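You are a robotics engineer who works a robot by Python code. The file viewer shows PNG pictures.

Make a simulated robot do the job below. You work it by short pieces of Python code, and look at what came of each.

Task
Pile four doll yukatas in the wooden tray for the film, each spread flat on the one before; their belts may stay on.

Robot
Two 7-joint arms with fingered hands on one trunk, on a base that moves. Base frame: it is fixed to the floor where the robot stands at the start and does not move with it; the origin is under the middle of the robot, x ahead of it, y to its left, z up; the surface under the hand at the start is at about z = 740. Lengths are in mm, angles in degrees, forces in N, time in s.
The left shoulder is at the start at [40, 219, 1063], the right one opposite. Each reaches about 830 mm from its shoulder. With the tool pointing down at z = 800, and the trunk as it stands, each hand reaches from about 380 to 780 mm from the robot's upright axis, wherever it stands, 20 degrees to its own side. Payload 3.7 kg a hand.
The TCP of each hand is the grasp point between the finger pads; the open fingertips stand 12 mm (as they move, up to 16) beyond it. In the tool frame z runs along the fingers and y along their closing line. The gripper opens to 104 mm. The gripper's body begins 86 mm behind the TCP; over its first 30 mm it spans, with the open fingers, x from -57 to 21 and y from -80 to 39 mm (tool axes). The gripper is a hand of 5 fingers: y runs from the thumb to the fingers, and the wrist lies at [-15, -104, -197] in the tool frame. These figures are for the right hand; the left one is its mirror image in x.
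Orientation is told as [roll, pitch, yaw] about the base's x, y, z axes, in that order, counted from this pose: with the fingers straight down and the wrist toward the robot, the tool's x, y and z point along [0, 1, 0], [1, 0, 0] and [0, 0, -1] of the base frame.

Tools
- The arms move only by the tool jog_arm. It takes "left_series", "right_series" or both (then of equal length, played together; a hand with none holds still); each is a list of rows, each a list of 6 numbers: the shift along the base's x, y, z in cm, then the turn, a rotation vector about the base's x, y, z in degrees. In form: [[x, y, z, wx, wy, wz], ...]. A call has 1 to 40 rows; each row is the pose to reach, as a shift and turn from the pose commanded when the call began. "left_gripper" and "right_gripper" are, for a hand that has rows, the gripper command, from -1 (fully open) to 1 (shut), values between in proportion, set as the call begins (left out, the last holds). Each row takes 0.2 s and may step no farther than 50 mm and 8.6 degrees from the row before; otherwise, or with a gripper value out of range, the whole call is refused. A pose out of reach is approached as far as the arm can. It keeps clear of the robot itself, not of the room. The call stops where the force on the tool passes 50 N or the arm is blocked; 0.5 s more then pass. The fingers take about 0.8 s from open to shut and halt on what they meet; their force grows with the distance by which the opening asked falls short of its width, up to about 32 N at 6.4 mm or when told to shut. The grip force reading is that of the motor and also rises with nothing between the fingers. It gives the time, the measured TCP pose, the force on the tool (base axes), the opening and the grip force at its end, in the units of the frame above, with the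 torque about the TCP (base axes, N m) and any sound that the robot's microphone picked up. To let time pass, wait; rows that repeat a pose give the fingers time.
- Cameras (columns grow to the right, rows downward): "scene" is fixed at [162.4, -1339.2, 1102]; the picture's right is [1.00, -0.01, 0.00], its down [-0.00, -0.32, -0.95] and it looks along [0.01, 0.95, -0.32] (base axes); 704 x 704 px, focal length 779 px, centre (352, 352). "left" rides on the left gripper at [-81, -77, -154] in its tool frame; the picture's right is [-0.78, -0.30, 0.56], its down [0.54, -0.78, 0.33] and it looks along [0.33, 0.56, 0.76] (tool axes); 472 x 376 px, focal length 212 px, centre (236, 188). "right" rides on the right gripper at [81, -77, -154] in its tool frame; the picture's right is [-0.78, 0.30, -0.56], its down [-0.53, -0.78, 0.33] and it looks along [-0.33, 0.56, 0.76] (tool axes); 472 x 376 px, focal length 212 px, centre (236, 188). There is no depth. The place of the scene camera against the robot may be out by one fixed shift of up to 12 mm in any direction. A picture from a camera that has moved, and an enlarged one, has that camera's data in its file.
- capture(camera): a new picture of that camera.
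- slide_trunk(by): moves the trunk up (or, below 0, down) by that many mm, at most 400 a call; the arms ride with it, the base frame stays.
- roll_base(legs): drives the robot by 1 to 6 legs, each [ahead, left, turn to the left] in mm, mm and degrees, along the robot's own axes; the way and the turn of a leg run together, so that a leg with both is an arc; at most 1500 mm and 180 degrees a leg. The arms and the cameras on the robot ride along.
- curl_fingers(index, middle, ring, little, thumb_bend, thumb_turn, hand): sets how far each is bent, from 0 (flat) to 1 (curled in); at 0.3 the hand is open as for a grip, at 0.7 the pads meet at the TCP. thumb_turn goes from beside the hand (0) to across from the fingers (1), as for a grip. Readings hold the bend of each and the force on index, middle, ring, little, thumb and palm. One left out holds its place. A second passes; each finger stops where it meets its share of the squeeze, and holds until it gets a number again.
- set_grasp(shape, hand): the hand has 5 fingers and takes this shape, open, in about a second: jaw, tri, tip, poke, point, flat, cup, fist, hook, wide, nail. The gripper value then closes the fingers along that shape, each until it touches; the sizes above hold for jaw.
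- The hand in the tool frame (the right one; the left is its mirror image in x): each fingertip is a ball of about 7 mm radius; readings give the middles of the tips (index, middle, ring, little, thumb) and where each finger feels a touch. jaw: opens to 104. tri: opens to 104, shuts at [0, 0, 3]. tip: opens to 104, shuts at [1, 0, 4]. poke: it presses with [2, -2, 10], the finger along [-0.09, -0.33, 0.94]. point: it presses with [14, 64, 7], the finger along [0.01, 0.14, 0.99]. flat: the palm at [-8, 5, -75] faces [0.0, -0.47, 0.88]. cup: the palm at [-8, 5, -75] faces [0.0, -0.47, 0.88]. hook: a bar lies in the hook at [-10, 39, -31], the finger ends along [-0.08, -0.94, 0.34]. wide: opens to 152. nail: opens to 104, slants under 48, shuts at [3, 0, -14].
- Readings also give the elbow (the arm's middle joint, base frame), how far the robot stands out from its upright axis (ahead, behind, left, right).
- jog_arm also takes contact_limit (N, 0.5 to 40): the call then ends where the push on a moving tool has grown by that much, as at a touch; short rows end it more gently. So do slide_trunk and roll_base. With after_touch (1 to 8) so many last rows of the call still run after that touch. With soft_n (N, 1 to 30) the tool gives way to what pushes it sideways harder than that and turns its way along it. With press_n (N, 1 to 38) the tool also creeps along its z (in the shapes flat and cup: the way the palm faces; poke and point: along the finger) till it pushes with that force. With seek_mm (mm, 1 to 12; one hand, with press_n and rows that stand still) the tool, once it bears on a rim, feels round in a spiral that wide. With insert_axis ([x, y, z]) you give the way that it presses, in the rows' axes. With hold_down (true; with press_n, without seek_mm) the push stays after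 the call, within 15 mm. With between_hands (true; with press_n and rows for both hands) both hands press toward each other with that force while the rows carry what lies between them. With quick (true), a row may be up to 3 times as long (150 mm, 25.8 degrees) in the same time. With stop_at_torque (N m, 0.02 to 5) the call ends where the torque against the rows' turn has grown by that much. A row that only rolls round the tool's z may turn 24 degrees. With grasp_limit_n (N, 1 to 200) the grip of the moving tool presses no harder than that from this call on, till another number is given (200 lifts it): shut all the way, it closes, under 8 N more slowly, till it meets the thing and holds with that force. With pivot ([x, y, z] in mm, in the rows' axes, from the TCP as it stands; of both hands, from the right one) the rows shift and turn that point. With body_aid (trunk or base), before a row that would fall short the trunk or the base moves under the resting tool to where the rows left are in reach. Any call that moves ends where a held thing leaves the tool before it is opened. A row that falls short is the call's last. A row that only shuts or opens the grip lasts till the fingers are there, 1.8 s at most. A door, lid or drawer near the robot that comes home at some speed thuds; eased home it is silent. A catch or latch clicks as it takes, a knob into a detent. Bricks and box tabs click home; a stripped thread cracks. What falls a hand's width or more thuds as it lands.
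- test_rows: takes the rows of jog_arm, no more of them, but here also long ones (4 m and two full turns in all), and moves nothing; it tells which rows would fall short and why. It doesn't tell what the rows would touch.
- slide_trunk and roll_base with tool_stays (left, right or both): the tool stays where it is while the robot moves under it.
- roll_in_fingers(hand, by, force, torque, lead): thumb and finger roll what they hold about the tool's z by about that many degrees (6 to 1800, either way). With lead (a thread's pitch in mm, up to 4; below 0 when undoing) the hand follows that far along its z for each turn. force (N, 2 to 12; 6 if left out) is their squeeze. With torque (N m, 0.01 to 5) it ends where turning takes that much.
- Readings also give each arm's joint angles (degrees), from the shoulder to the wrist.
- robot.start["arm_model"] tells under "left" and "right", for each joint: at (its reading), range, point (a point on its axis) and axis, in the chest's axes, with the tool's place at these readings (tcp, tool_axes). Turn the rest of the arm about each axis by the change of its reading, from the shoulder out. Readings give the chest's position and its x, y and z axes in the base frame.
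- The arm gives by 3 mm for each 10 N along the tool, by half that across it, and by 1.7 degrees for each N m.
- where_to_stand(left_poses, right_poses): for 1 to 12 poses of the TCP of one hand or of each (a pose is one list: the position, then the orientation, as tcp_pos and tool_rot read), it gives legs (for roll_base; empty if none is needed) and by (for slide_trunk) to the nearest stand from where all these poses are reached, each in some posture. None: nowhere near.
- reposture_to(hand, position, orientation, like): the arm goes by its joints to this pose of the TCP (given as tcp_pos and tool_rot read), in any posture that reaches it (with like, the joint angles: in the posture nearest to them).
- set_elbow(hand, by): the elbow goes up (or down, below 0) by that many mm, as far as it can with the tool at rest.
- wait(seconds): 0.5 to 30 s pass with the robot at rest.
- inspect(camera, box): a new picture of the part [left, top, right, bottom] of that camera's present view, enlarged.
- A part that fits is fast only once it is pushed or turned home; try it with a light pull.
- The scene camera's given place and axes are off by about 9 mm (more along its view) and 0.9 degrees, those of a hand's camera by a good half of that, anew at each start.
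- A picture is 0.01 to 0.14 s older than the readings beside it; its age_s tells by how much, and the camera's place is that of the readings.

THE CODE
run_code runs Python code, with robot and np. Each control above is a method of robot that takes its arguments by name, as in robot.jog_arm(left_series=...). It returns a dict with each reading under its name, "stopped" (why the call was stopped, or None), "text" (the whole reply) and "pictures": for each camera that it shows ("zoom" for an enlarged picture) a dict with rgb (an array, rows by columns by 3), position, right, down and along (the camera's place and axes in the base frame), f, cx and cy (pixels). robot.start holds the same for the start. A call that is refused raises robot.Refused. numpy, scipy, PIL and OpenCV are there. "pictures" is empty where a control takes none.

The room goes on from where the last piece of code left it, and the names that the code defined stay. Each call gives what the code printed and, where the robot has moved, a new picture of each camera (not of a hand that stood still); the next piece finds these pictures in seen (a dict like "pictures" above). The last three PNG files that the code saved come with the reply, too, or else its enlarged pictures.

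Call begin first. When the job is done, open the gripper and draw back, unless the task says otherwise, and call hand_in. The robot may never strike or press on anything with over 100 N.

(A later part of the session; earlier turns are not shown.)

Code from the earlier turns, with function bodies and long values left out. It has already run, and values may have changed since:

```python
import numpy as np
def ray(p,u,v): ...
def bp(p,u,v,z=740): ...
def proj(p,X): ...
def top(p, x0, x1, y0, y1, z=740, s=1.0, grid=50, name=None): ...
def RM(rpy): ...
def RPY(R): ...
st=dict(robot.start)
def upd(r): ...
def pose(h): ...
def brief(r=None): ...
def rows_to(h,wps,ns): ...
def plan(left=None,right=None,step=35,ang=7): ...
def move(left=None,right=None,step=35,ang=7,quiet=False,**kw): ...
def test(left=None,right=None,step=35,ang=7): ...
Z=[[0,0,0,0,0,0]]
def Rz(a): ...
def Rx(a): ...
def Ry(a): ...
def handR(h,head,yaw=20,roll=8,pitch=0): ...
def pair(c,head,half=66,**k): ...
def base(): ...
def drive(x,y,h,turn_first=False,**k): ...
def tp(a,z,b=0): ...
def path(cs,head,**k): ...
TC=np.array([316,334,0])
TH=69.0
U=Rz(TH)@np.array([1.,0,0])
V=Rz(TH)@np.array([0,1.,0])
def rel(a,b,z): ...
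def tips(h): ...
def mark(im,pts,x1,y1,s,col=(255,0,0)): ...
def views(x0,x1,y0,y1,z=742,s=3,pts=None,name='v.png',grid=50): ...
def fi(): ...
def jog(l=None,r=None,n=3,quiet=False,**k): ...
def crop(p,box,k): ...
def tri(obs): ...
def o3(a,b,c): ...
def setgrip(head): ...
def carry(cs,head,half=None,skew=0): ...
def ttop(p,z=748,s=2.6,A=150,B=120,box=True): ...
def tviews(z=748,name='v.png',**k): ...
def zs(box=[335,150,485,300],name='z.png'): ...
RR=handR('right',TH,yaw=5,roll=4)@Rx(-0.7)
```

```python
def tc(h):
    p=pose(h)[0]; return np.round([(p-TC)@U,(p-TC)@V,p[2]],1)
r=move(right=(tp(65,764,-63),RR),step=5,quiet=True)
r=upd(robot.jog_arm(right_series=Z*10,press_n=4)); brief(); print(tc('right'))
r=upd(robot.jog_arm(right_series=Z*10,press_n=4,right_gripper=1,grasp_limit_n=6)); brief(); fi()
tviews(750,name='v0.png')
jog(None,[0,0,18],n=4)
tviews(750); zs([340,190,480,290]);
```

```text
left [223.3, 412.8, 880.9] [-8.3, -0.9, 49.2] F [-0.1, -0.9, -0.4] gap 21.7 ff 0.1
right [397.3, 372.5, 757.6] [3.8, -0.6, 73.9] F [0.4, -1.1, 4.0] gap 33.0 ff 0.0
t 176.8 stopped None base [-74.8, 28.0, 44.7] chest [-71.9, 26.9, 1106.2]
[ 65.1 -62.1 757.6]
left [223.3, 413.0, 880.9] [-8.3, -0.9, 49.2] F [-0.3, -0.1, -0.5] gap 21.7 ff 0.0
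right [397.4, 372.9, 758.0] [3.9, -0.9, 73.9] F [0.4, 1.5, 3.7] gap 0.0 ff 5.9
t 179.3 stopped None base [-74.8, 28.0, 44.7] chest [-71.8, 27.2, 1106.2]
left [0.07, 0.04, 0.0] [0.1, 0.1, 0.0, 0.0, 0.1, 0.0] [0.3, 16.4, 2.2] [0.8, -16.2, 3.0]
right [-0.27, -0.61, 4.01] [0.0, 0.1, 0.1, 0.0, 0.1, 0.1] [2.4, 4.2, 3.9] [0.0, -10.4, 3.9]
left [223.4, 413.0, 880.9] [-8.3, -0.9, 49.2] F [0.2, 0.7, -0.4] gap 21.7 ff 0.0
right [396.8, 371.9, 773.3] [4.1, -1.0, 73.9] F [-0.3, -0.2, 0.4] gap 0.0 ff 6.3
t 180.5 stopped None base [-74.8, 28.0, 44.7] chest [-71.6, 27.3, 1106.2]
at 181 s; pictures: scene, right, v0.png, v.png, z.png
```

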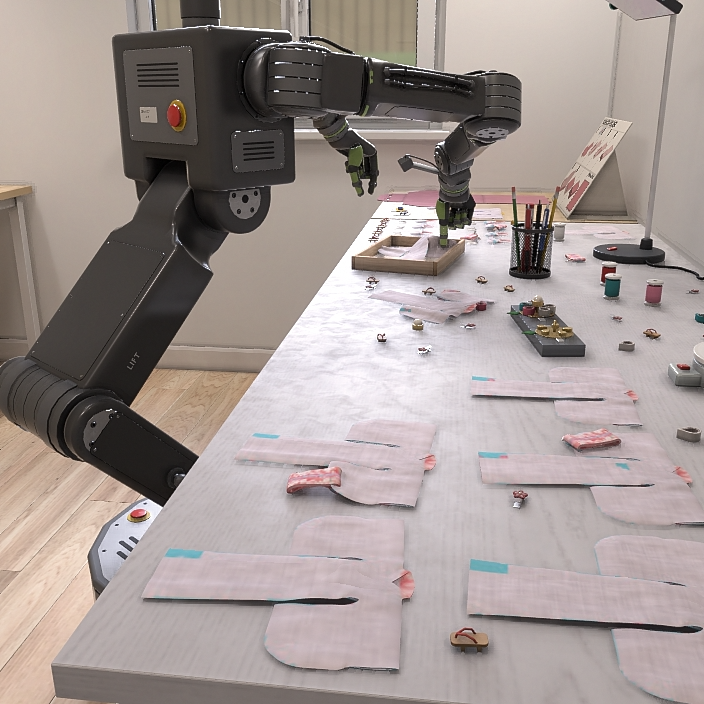

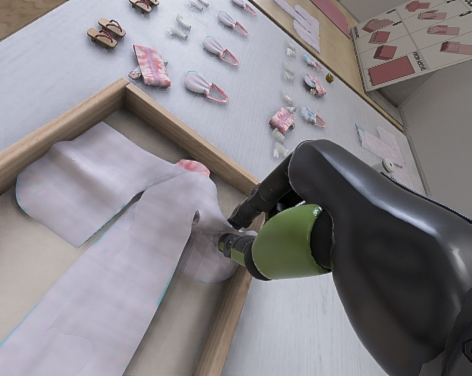

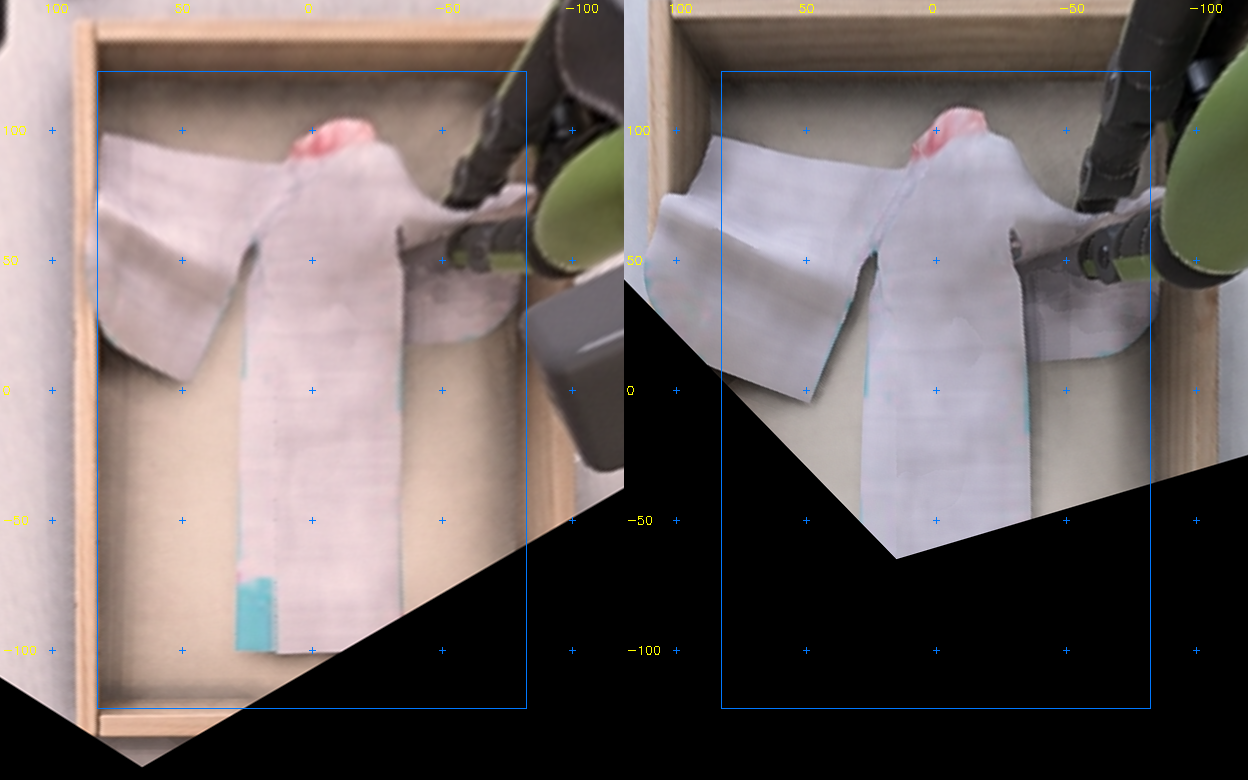

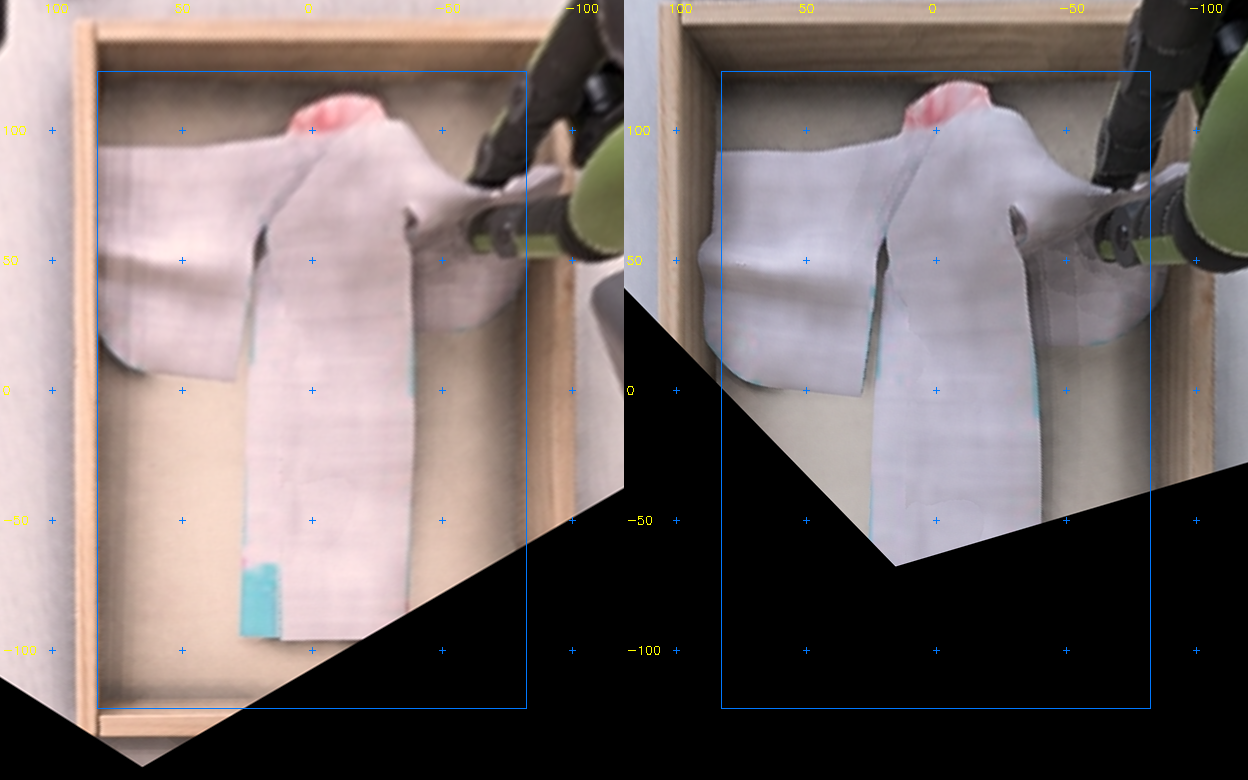

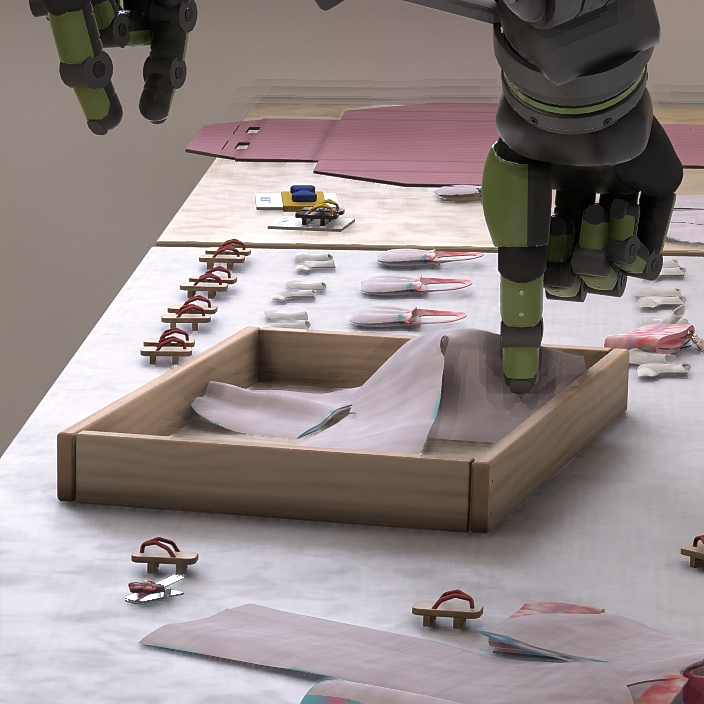

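```python
RR=handR('right',TH,yaw=10,roll=12)
r=move(right=[(tp(60,790,-63),None),(tp(58,795,-70),RR)],step=5,ang=2)
RL=handR('left',TH,yaw=8,roll=6)@Rx(-0.7)
test(left=[(tp(60,810,62),RL),(tp(60,758,62),RL)])
r=move(left=(tp(60,800,62),RL),step=15,ang=4,left_gripper=0.3)
tviews(750); zs([340,150,480,290]);
```

```text
left [223.6, 412.8, 880.8] [-8.3, -0.9, 49.2] F [0.0, -1.1, -0.9] gap 21.7 ff 0.0
right [403.7, 363.2, 795.6] [11.9, 0.2, 78.7] F [-0.2, -1.1, -0.4] gap 0.0 ff 6.0
t 182.8 stopped None base [-74.8, 28.0, 44.7] chest [-71.4, 27.2, 1106.2]
every row is in reach
left fingertips at the last pose, as now bent (base frame): [[287.0, 426.0, 755.0], [266.0, 415.0, 803.0], [249.0, 421.0, 809.0], [238.0, 425.0, 815.0], [271.0, 398.0, 754.0]]
left [279.7, 412.3, 798.0] [-5.6, -0.9, 60.9] F [0.5, -0.3, -0.6] gap 37.6 ff 0.1
right [401.5, 362.3, 794.8] [11.9, 0.2, 78.7] F [-0.2, 0.2, -0.6] gap 0.0 ff 6.0
t 184.8 stopped None base [-74.8, 28.0, 44.7] chest [-71.5, 26.1, 1107.0]
at 185 s; pictures: scene, right, left, v.png, z.png
```

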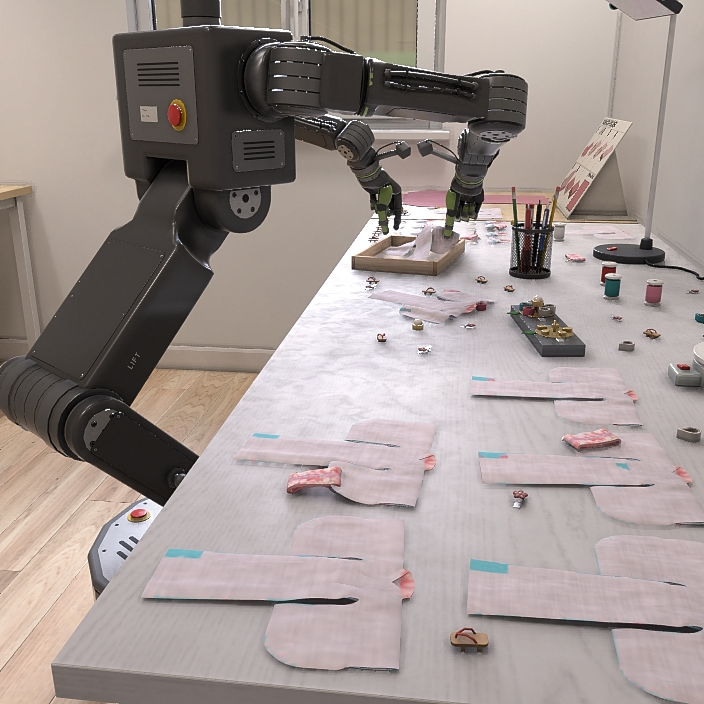

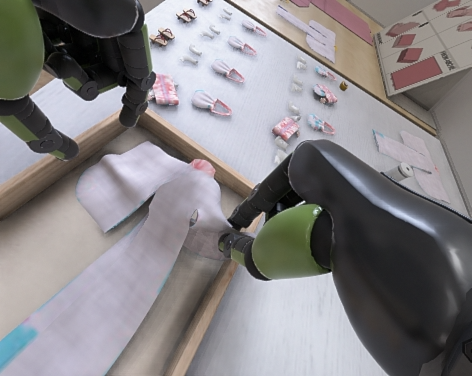

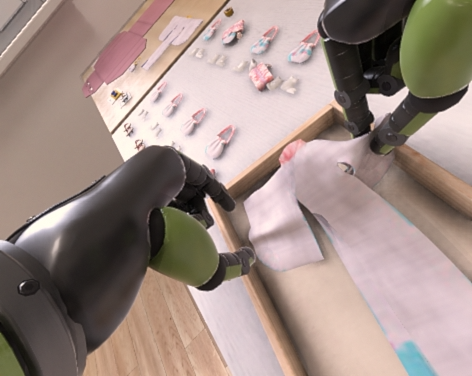

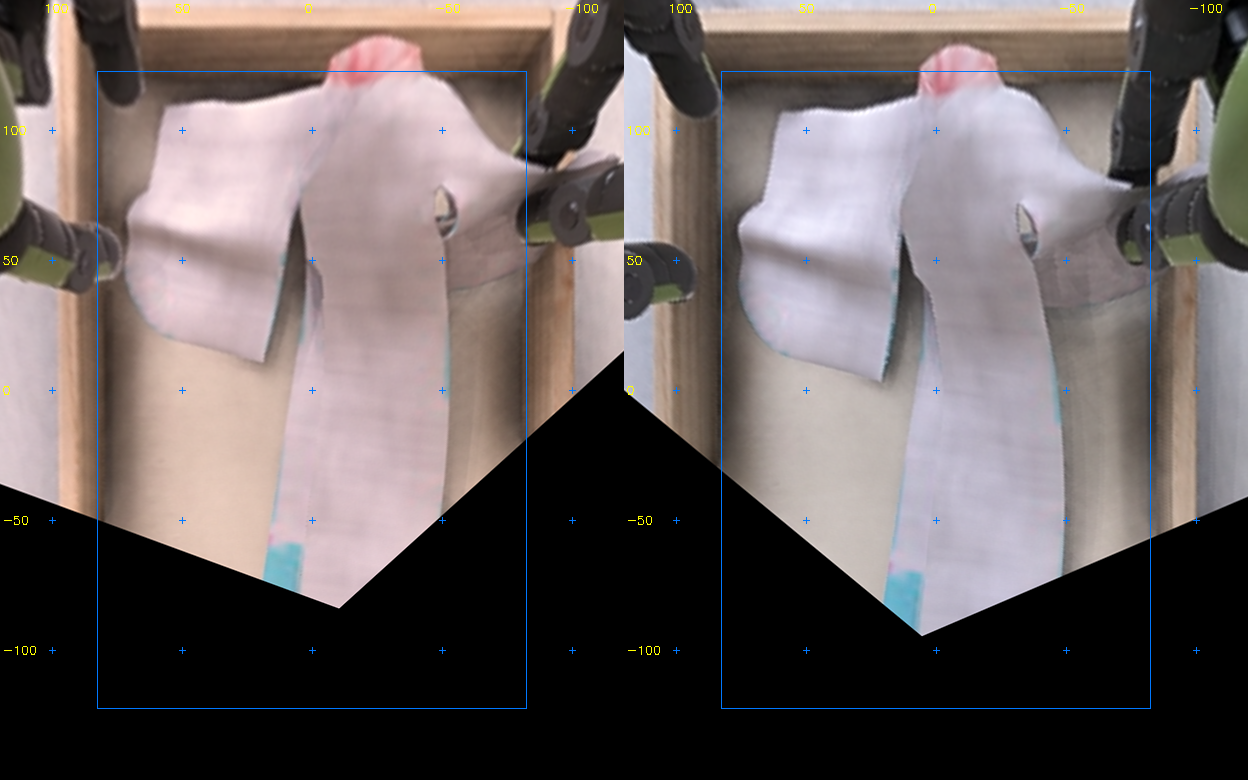

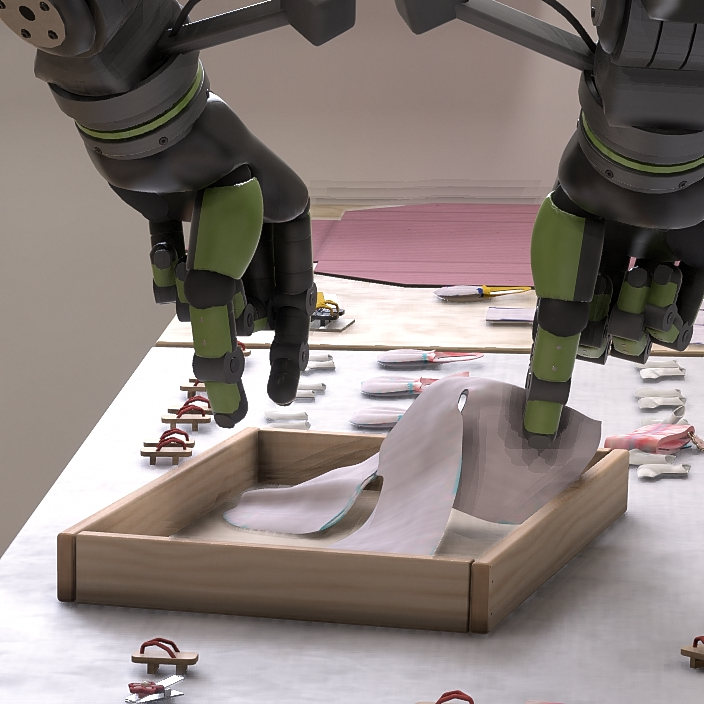

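```python
RL=handR('left',TH,yaw=15,roll=8)@Rx(-0.7)
r=move(left=[(tp(70,790,49),RL),(tp(70,765,48),RL)],step=6,ang=3,contact_limit=3)
r=upd(robot.jog_arm(left_series=Z*10,press_n=4)); brief(); print(tc('left'))
tviews(750,name='v0.png')
r=upd(robot.jog_arm(left_series=Z*10,press_n=4,left_gripper=1,grasp_limit_n=6)); brief(); fi()
jog([0,0,18],None,n=4)
tviews(750); zs([340,190,480,290]);
```

```text
left [296.5, 418.0, 765.1] [-8.2, -0.6, 54.2] F [-0.5, 0.1, -0.7] gap 37.6 ff 0.1
right [401.7, 362.3, 794.6] [11.9, 0.2, 78.7] F [0.4, 0.4, -0.7] gap 0.0 ff 5.9
t 186.9 stopped None base [-74.8, 28.0, 44.7] chest [-72.2, 27.2, 1104.7]
left [296.2, 416.7, 758.1] [-8.3, -0.5, 54.3] F [-0.1, 1.0, 5.1] gap 36.7 ff 0.1
right [401.4, 362.2, 794.9] [11.9, 0.2, 78.7] F [0.2, -0.8, -0.3] gap 0.0 ff 6.1
t 189.4 stopped None base [-74.8, 28.0, 44.7] chest [-71.0, 27.4, 1104.6]
[ 70.1  48.1 758.1]
left [297.9, 417.9, 758.3] [-8.3, -0.7, 54.3] F [0.1, 0.6, 3.9] gap 0.0 ff 5.7
right [401.6, 362.2, 794.9] [11.9, 0.2, 78.7] F [0.4, -0.2, 0.0] gap 0.0 ff 5.4
t 191.9 stopped None base [-74.8, 28.0, 44.7] chest [-70.6, 27.6, 1104.5]
left [0.02, -0.15, 4.19] [0.0, 0.0, 0.0, 0.0, 0.0, 0.0] [-1.9, 3.5, 4.3] [0.1, -10.6, 3.9]
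right [0.15, 0.19, -0.09] [0.0, 0.0, 0.0, 0.1, 0.0, 0.0] [2.4, 4.2, 3.9] [0.0, -10.4, 3.9]
left [295.2, 416.7, 774.6] [-8.2, -0.7, 54.2] F [0.0, 0.8, -0.2] gap 0.0 ff 6.2
right [401.7, 362.3, 794.9] [11.9, 0.2, 78.7] F [0.2, 0.3, -0.3] gap 0.0 ff 5.6
t 193.3 stopped None base [-74.8, 28.0, 44.7] chest [-70.5, 27.8, 1104.5]
at 193 s; pictures: scene, left, v0.png, v.png, z.png
```

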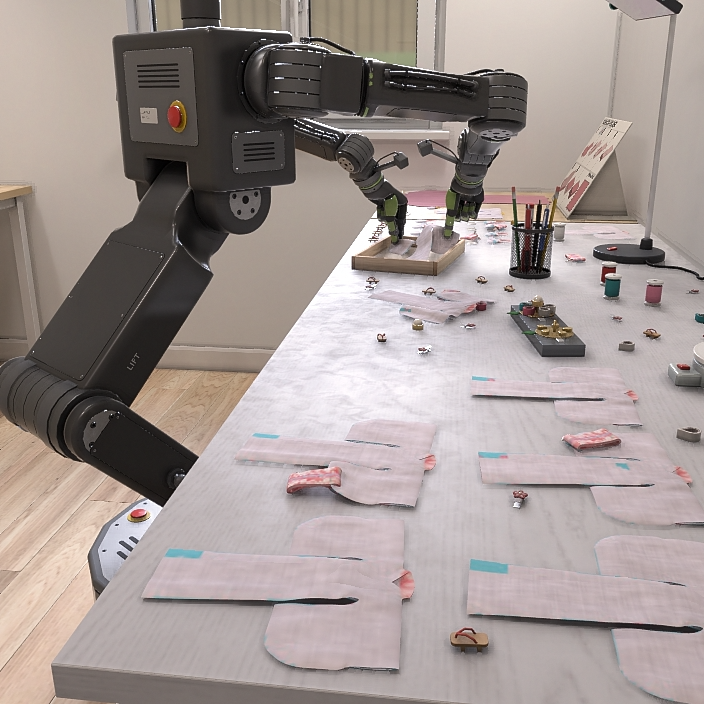

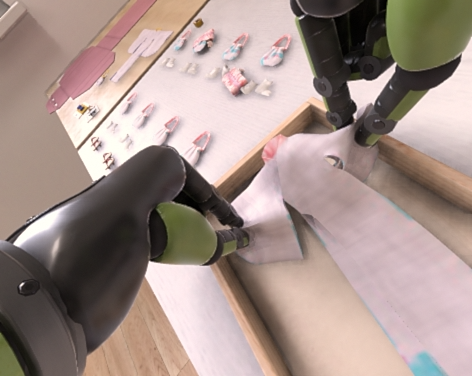

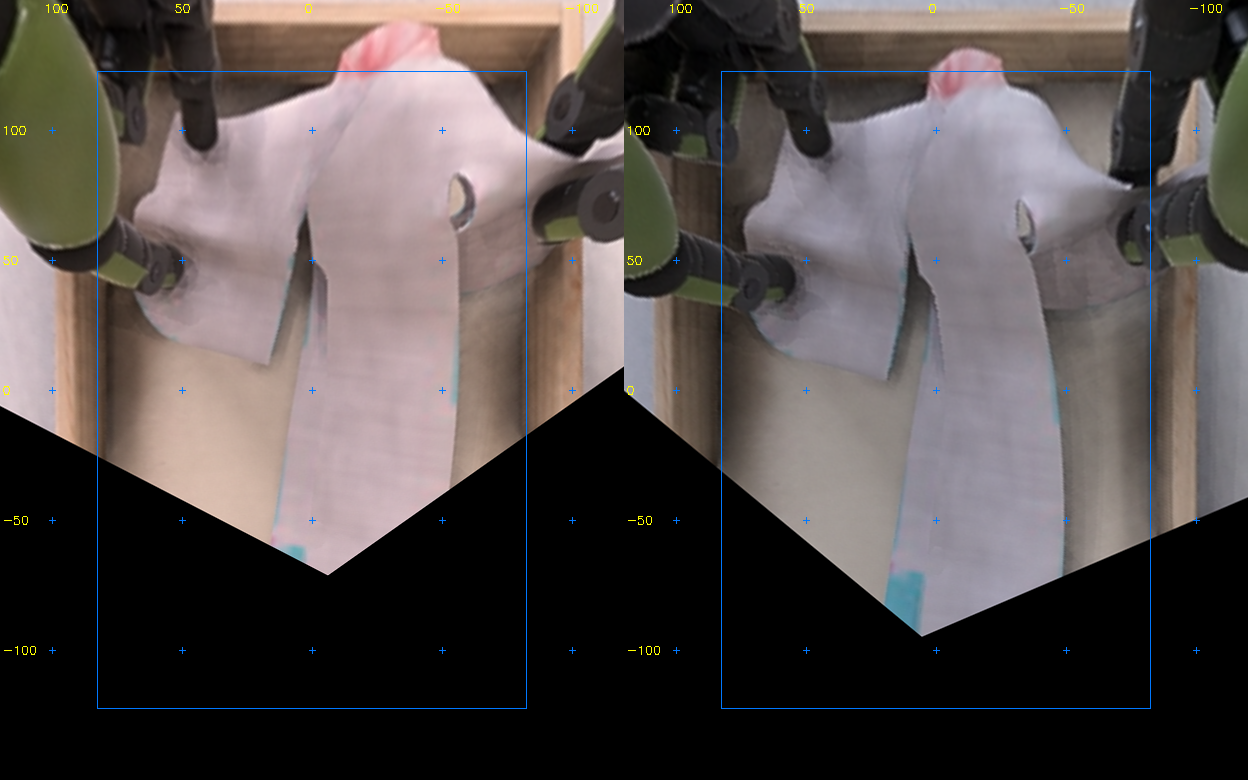

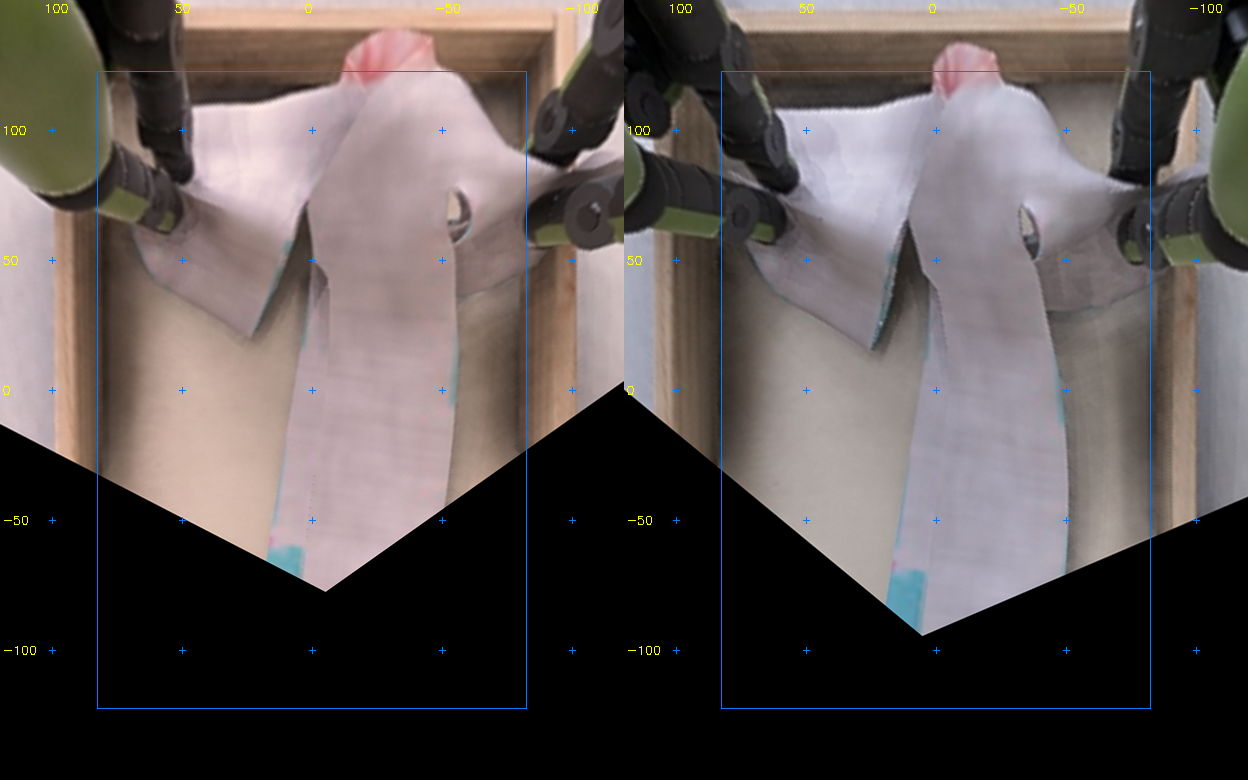

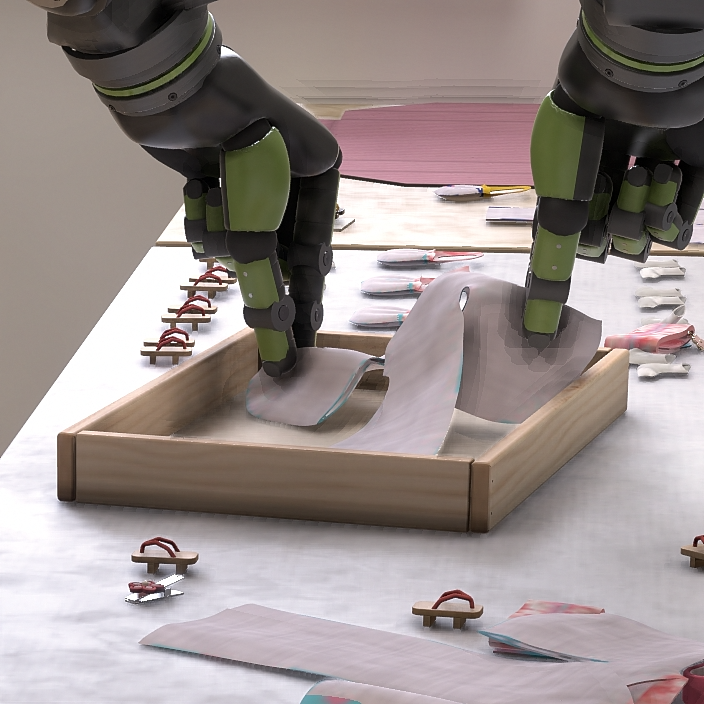

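```python
r=move(left=[(tp(60,800,52),None),(tp(40,820,72),None)],right=[(tp(52,805,-70),None),(tp(40,820,-72),None)],step=5,ang=2)
print(tc('left'),tc('right'))
tviews(750); zs([340,170,480,290]);
```

```text
left [264.6, 396.8, 819.4] [-8.2, -0.7, 54.2] F [-0.6, 0.6, 0.4] gap 0.0 ff 6.0
right [398.5, 346.6, 819.7] [11.9, 0.2, 78.7] F [0.0, -0.6, -0.2] gap 0.0 ff 6.4
t 196.1 stopped None base [-74.8, 28.0, 44.7] chest [-71.6, 26.9, 1106.9]
[ 40.2  70.5 819.4] [ 41.3 -72.5 819.7]
at 196 s; pictures: scene, right, left, v.png, z.png
```

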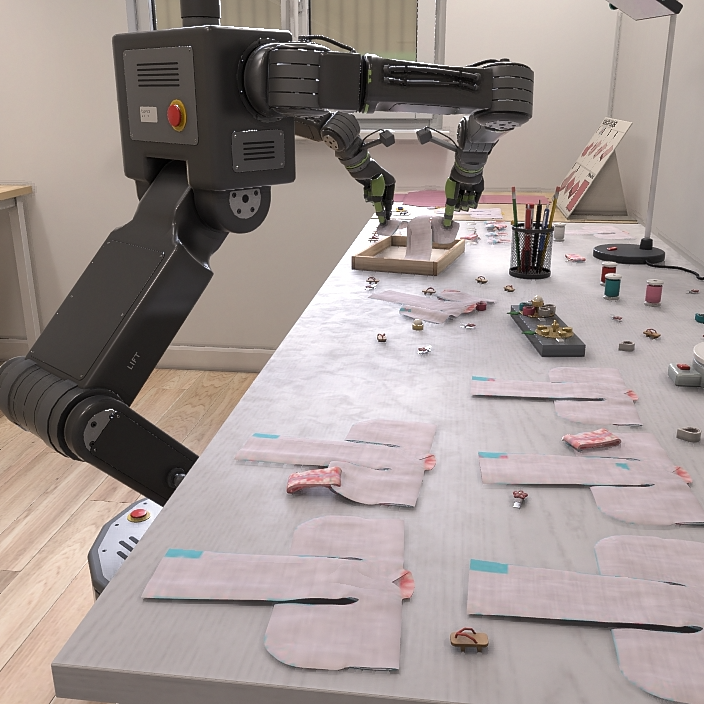

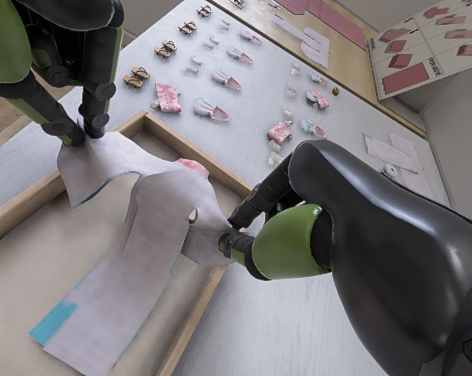

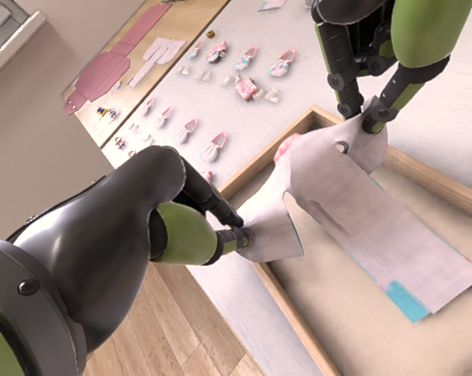

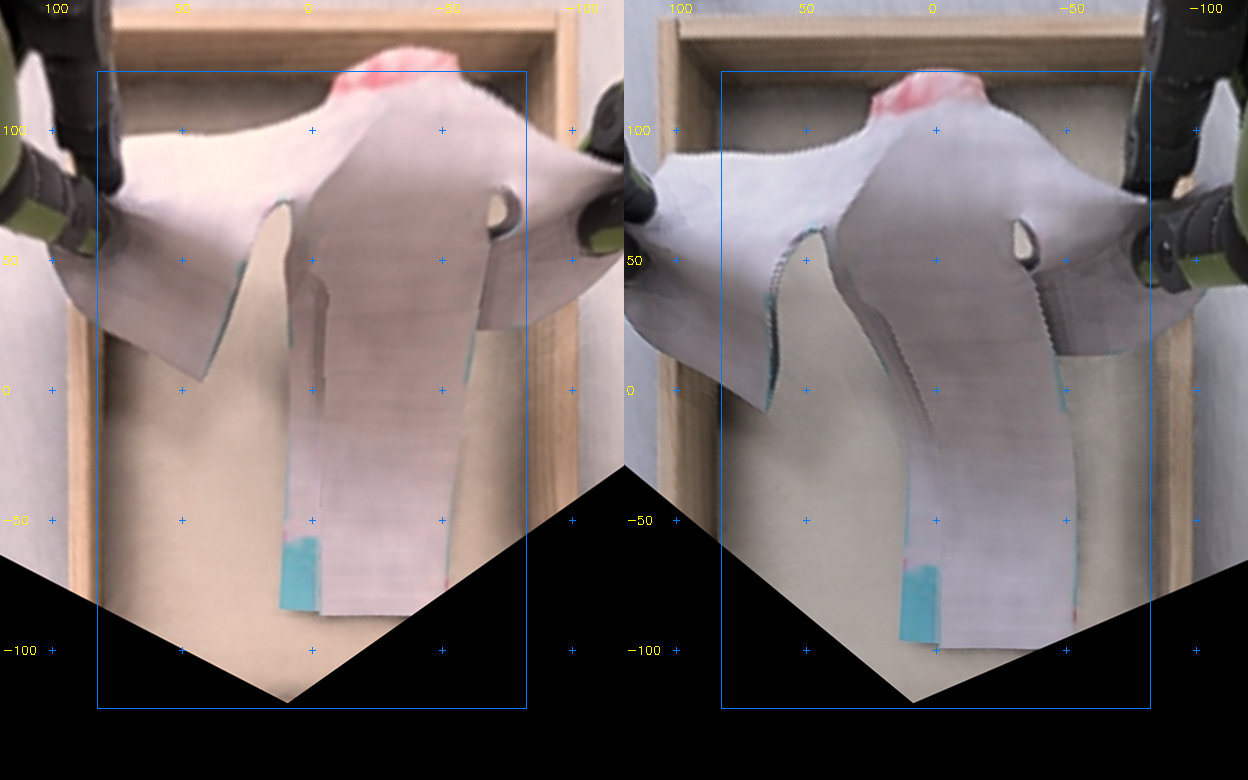

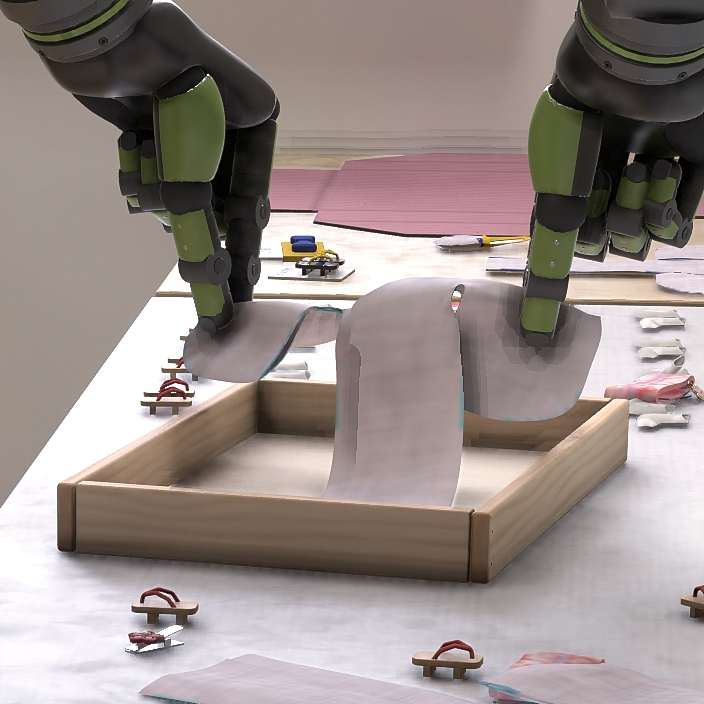

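```python
setgrip(TH)
r=move(**carry([tp(0,870,0),tp(-50,915,5),tp(-70,940,14)],TH,half=72),step=8,ang=3)
tviews(755); zs([335,150,485,300]);
```

```text
left [211.0, 300.6, 940.1] [-8.2, -0.6, 54.2] F [0.3, 0.3, -0.5] gap 0.0 ff 6.0
right [344.4, 247.2, 940.1] [11.9, 0.2, 78.7] F [0.1, -0.4, 0.0] gap 0.0 ff 6.1
t 201.8 stopped None base [-74.8, 28.0, 44.7] chest [-72.3, 25.6, 1104.4]
at 202 s; pictures: scene, right, left, v.png, z.png
```

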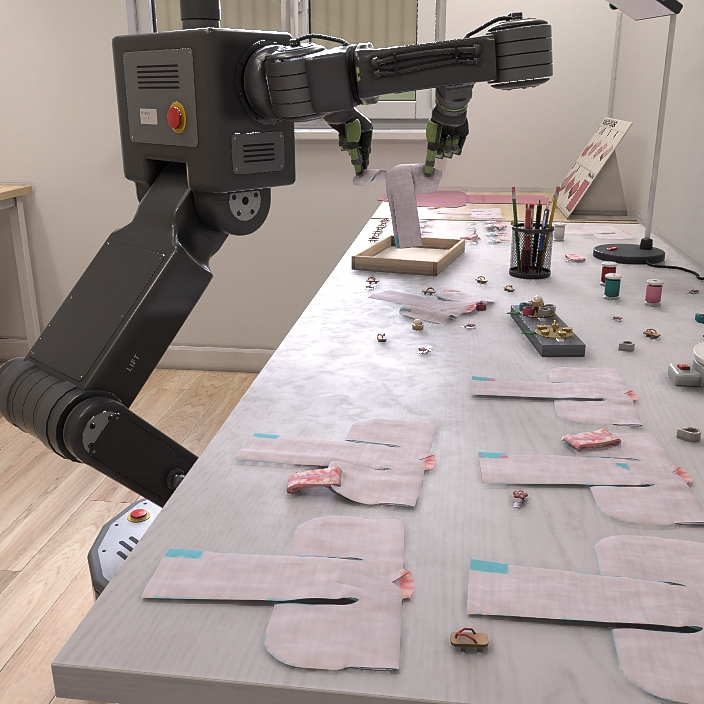

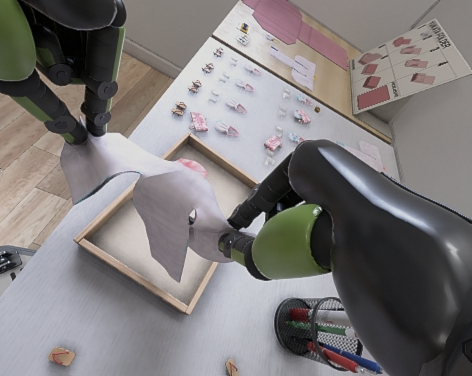

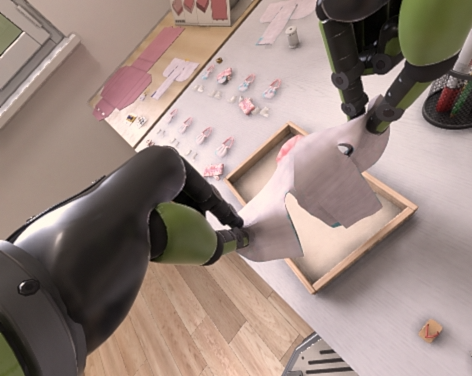

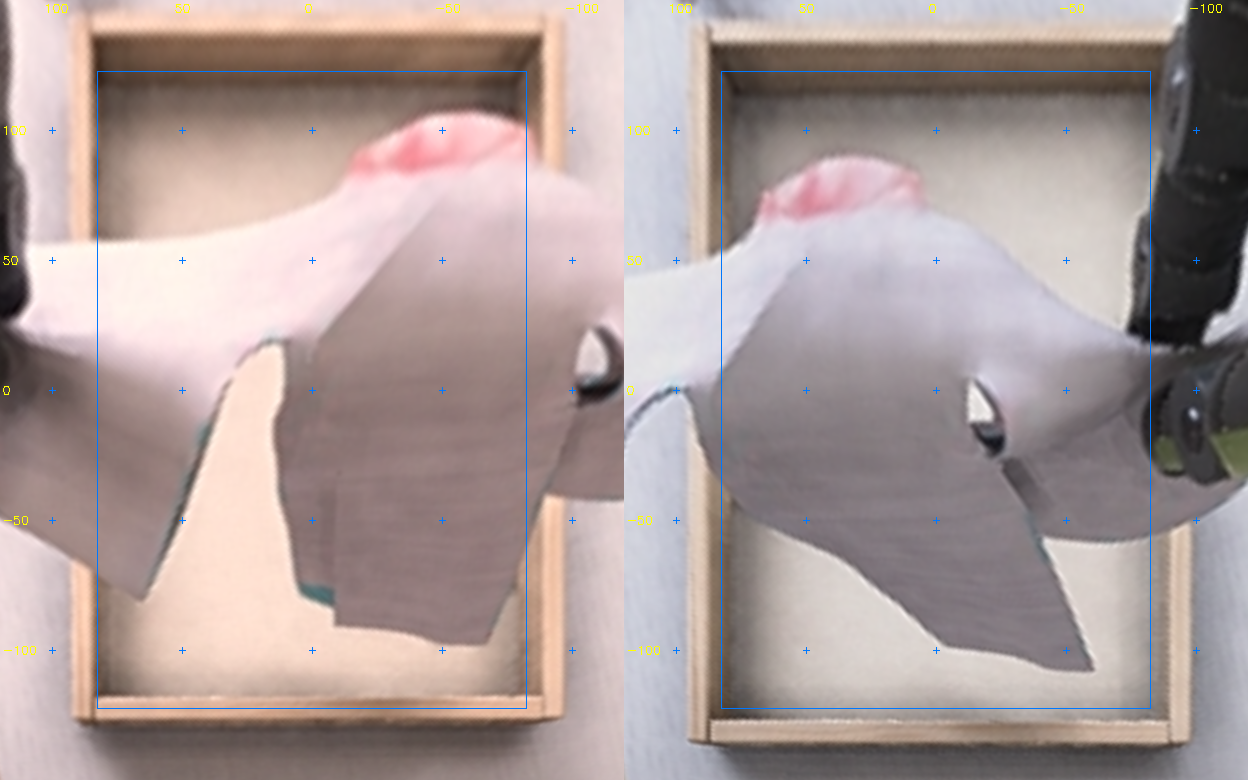

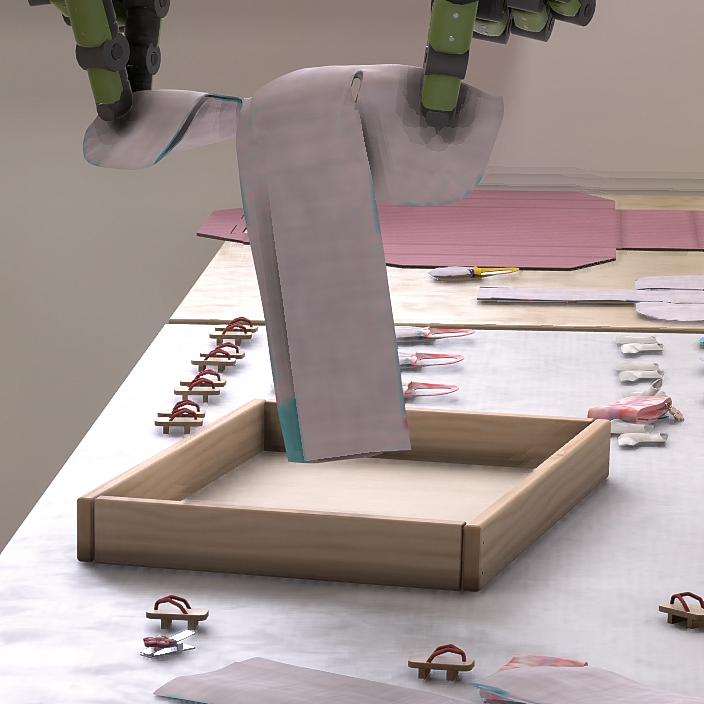

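```python
def lr(a,z,b=0,half=72,dz=0,sk=0,RL=None,RR=None):
    return (tp(a+sk/2,z+dz/2,b+half),RL),(tp(a-sk/2,z-dz/2,b-half),RR)
def go(*ws,**k):
    return move(left=[w[0] for w in ws],right=[w[1] for w in ws],**k)
go(lr(-72,930,16,half=71.5,dz=26),step=5)
tviews(765); zs([335,150,485,300]);
```

```text
left [209.7, 298.3, 943.0] [-8.2, -0.6, 54.2] F [0.1, 0.1, 0.0] gap 0.0 ff 5.7
right [342.0, 246.6, 918.3] [11.9, 0.2, 78.7] F [-0.2, 0.3, -0.2] gap 0.0 ff 5.3
t 203.9 stopped None base [-74.8, 28.0, 44.7] chest [-72.3, 25.6, 1104.4]
at 204 s; pictures: scene, right, left, v.png, z.png
```

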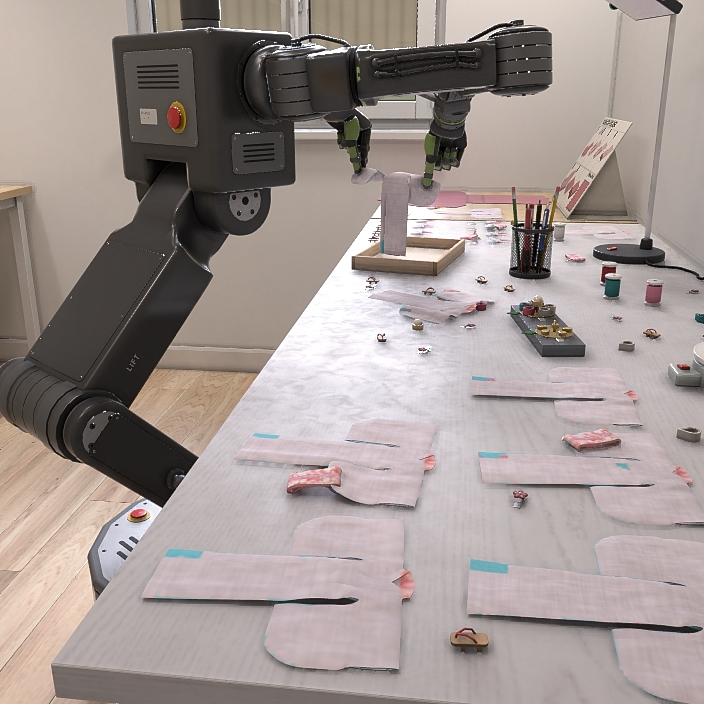

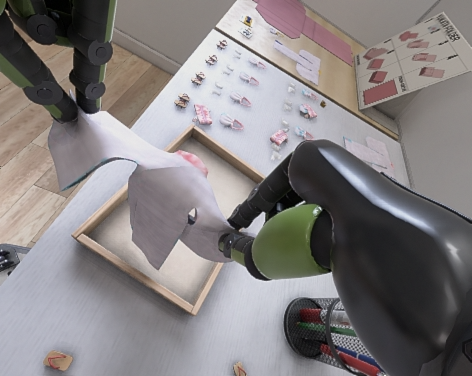

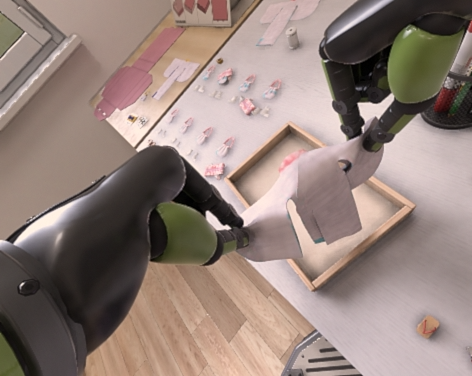

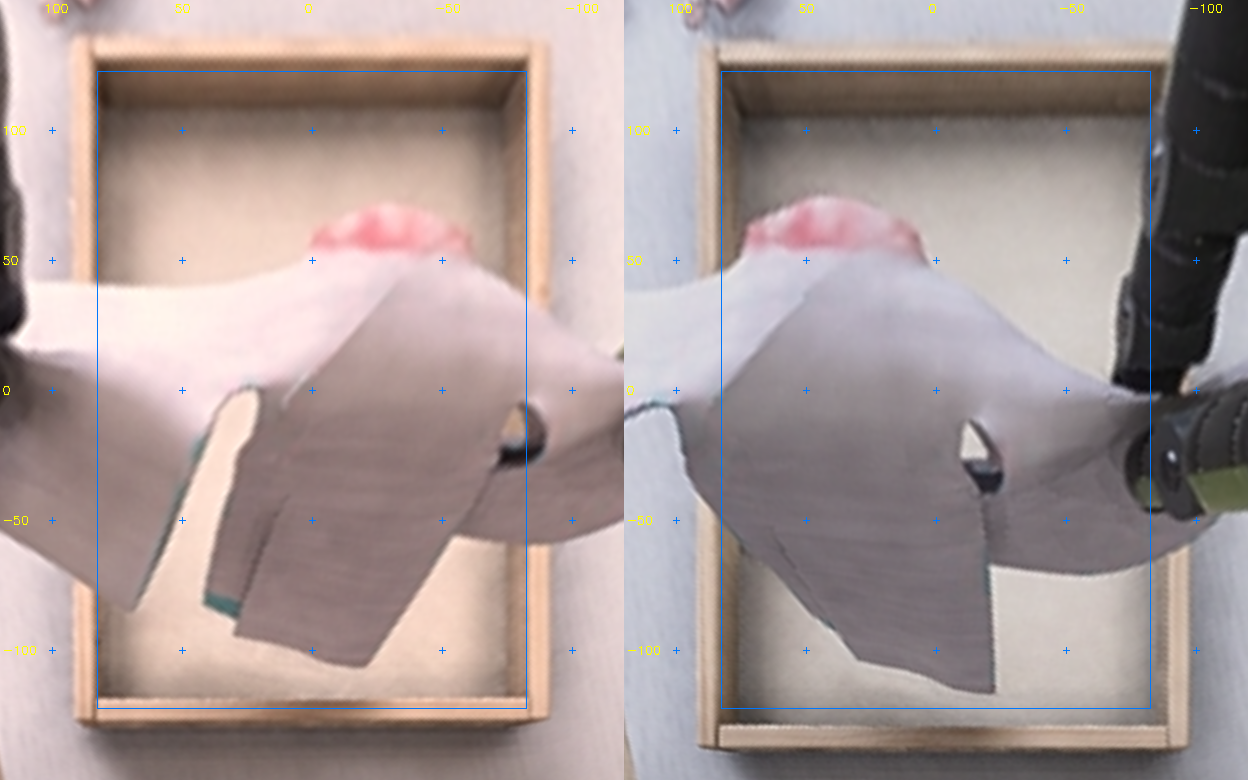

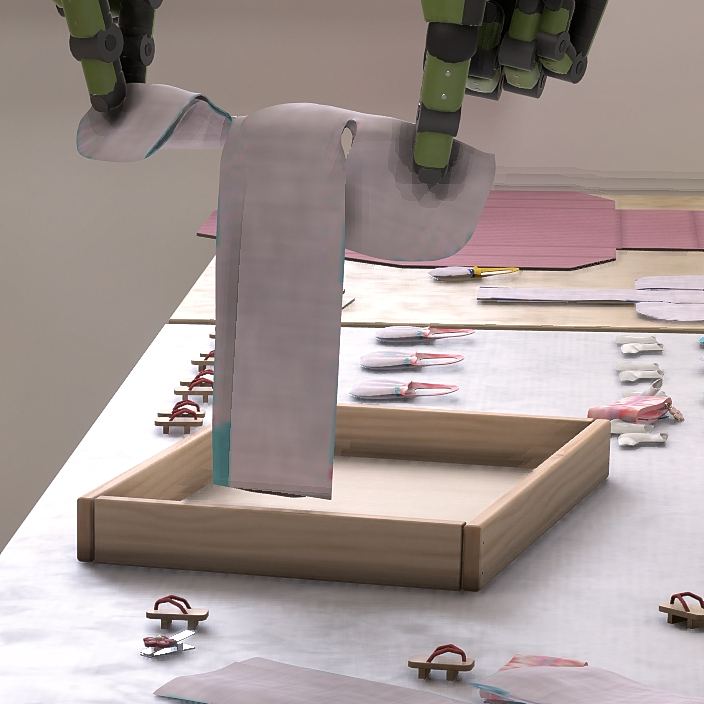

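```python
go(lr(-70,925,8,71.5,22),lr(-68,906,8,71.5,22),lr(-48,894,8,71.5,20),lr(-20,872,7,72,16),lr(10,842,6,73,10,4),lr(35,816,5,74,5,8),lr(48,803,4,74,0,8),step=8)
print(tc('left'),tc('right'))
tviews(755); zs([340,170,480,290]);
```

```text
left [260.8, 411.0, 803.0] [-8.2, -0.6, 54.2] F [0.9, 0.3, -0.2] gap 0.0 ff 5.9
right [397.4, 350.8, 801.4] [11.9, 0.2, 78.7] F [-1.1, 0.1, -0.7] gap 0.0 ff 5.7
t 209.9 stopped None base [-74.8, 28.0, 44.7] chest [-71.2, 27.0, 1103.0]
[ 52.1  79.1 803. ] [ 44.9 -70.  801.4]
at 210 s; pictures: scene, right, left, v.png, z.png
```

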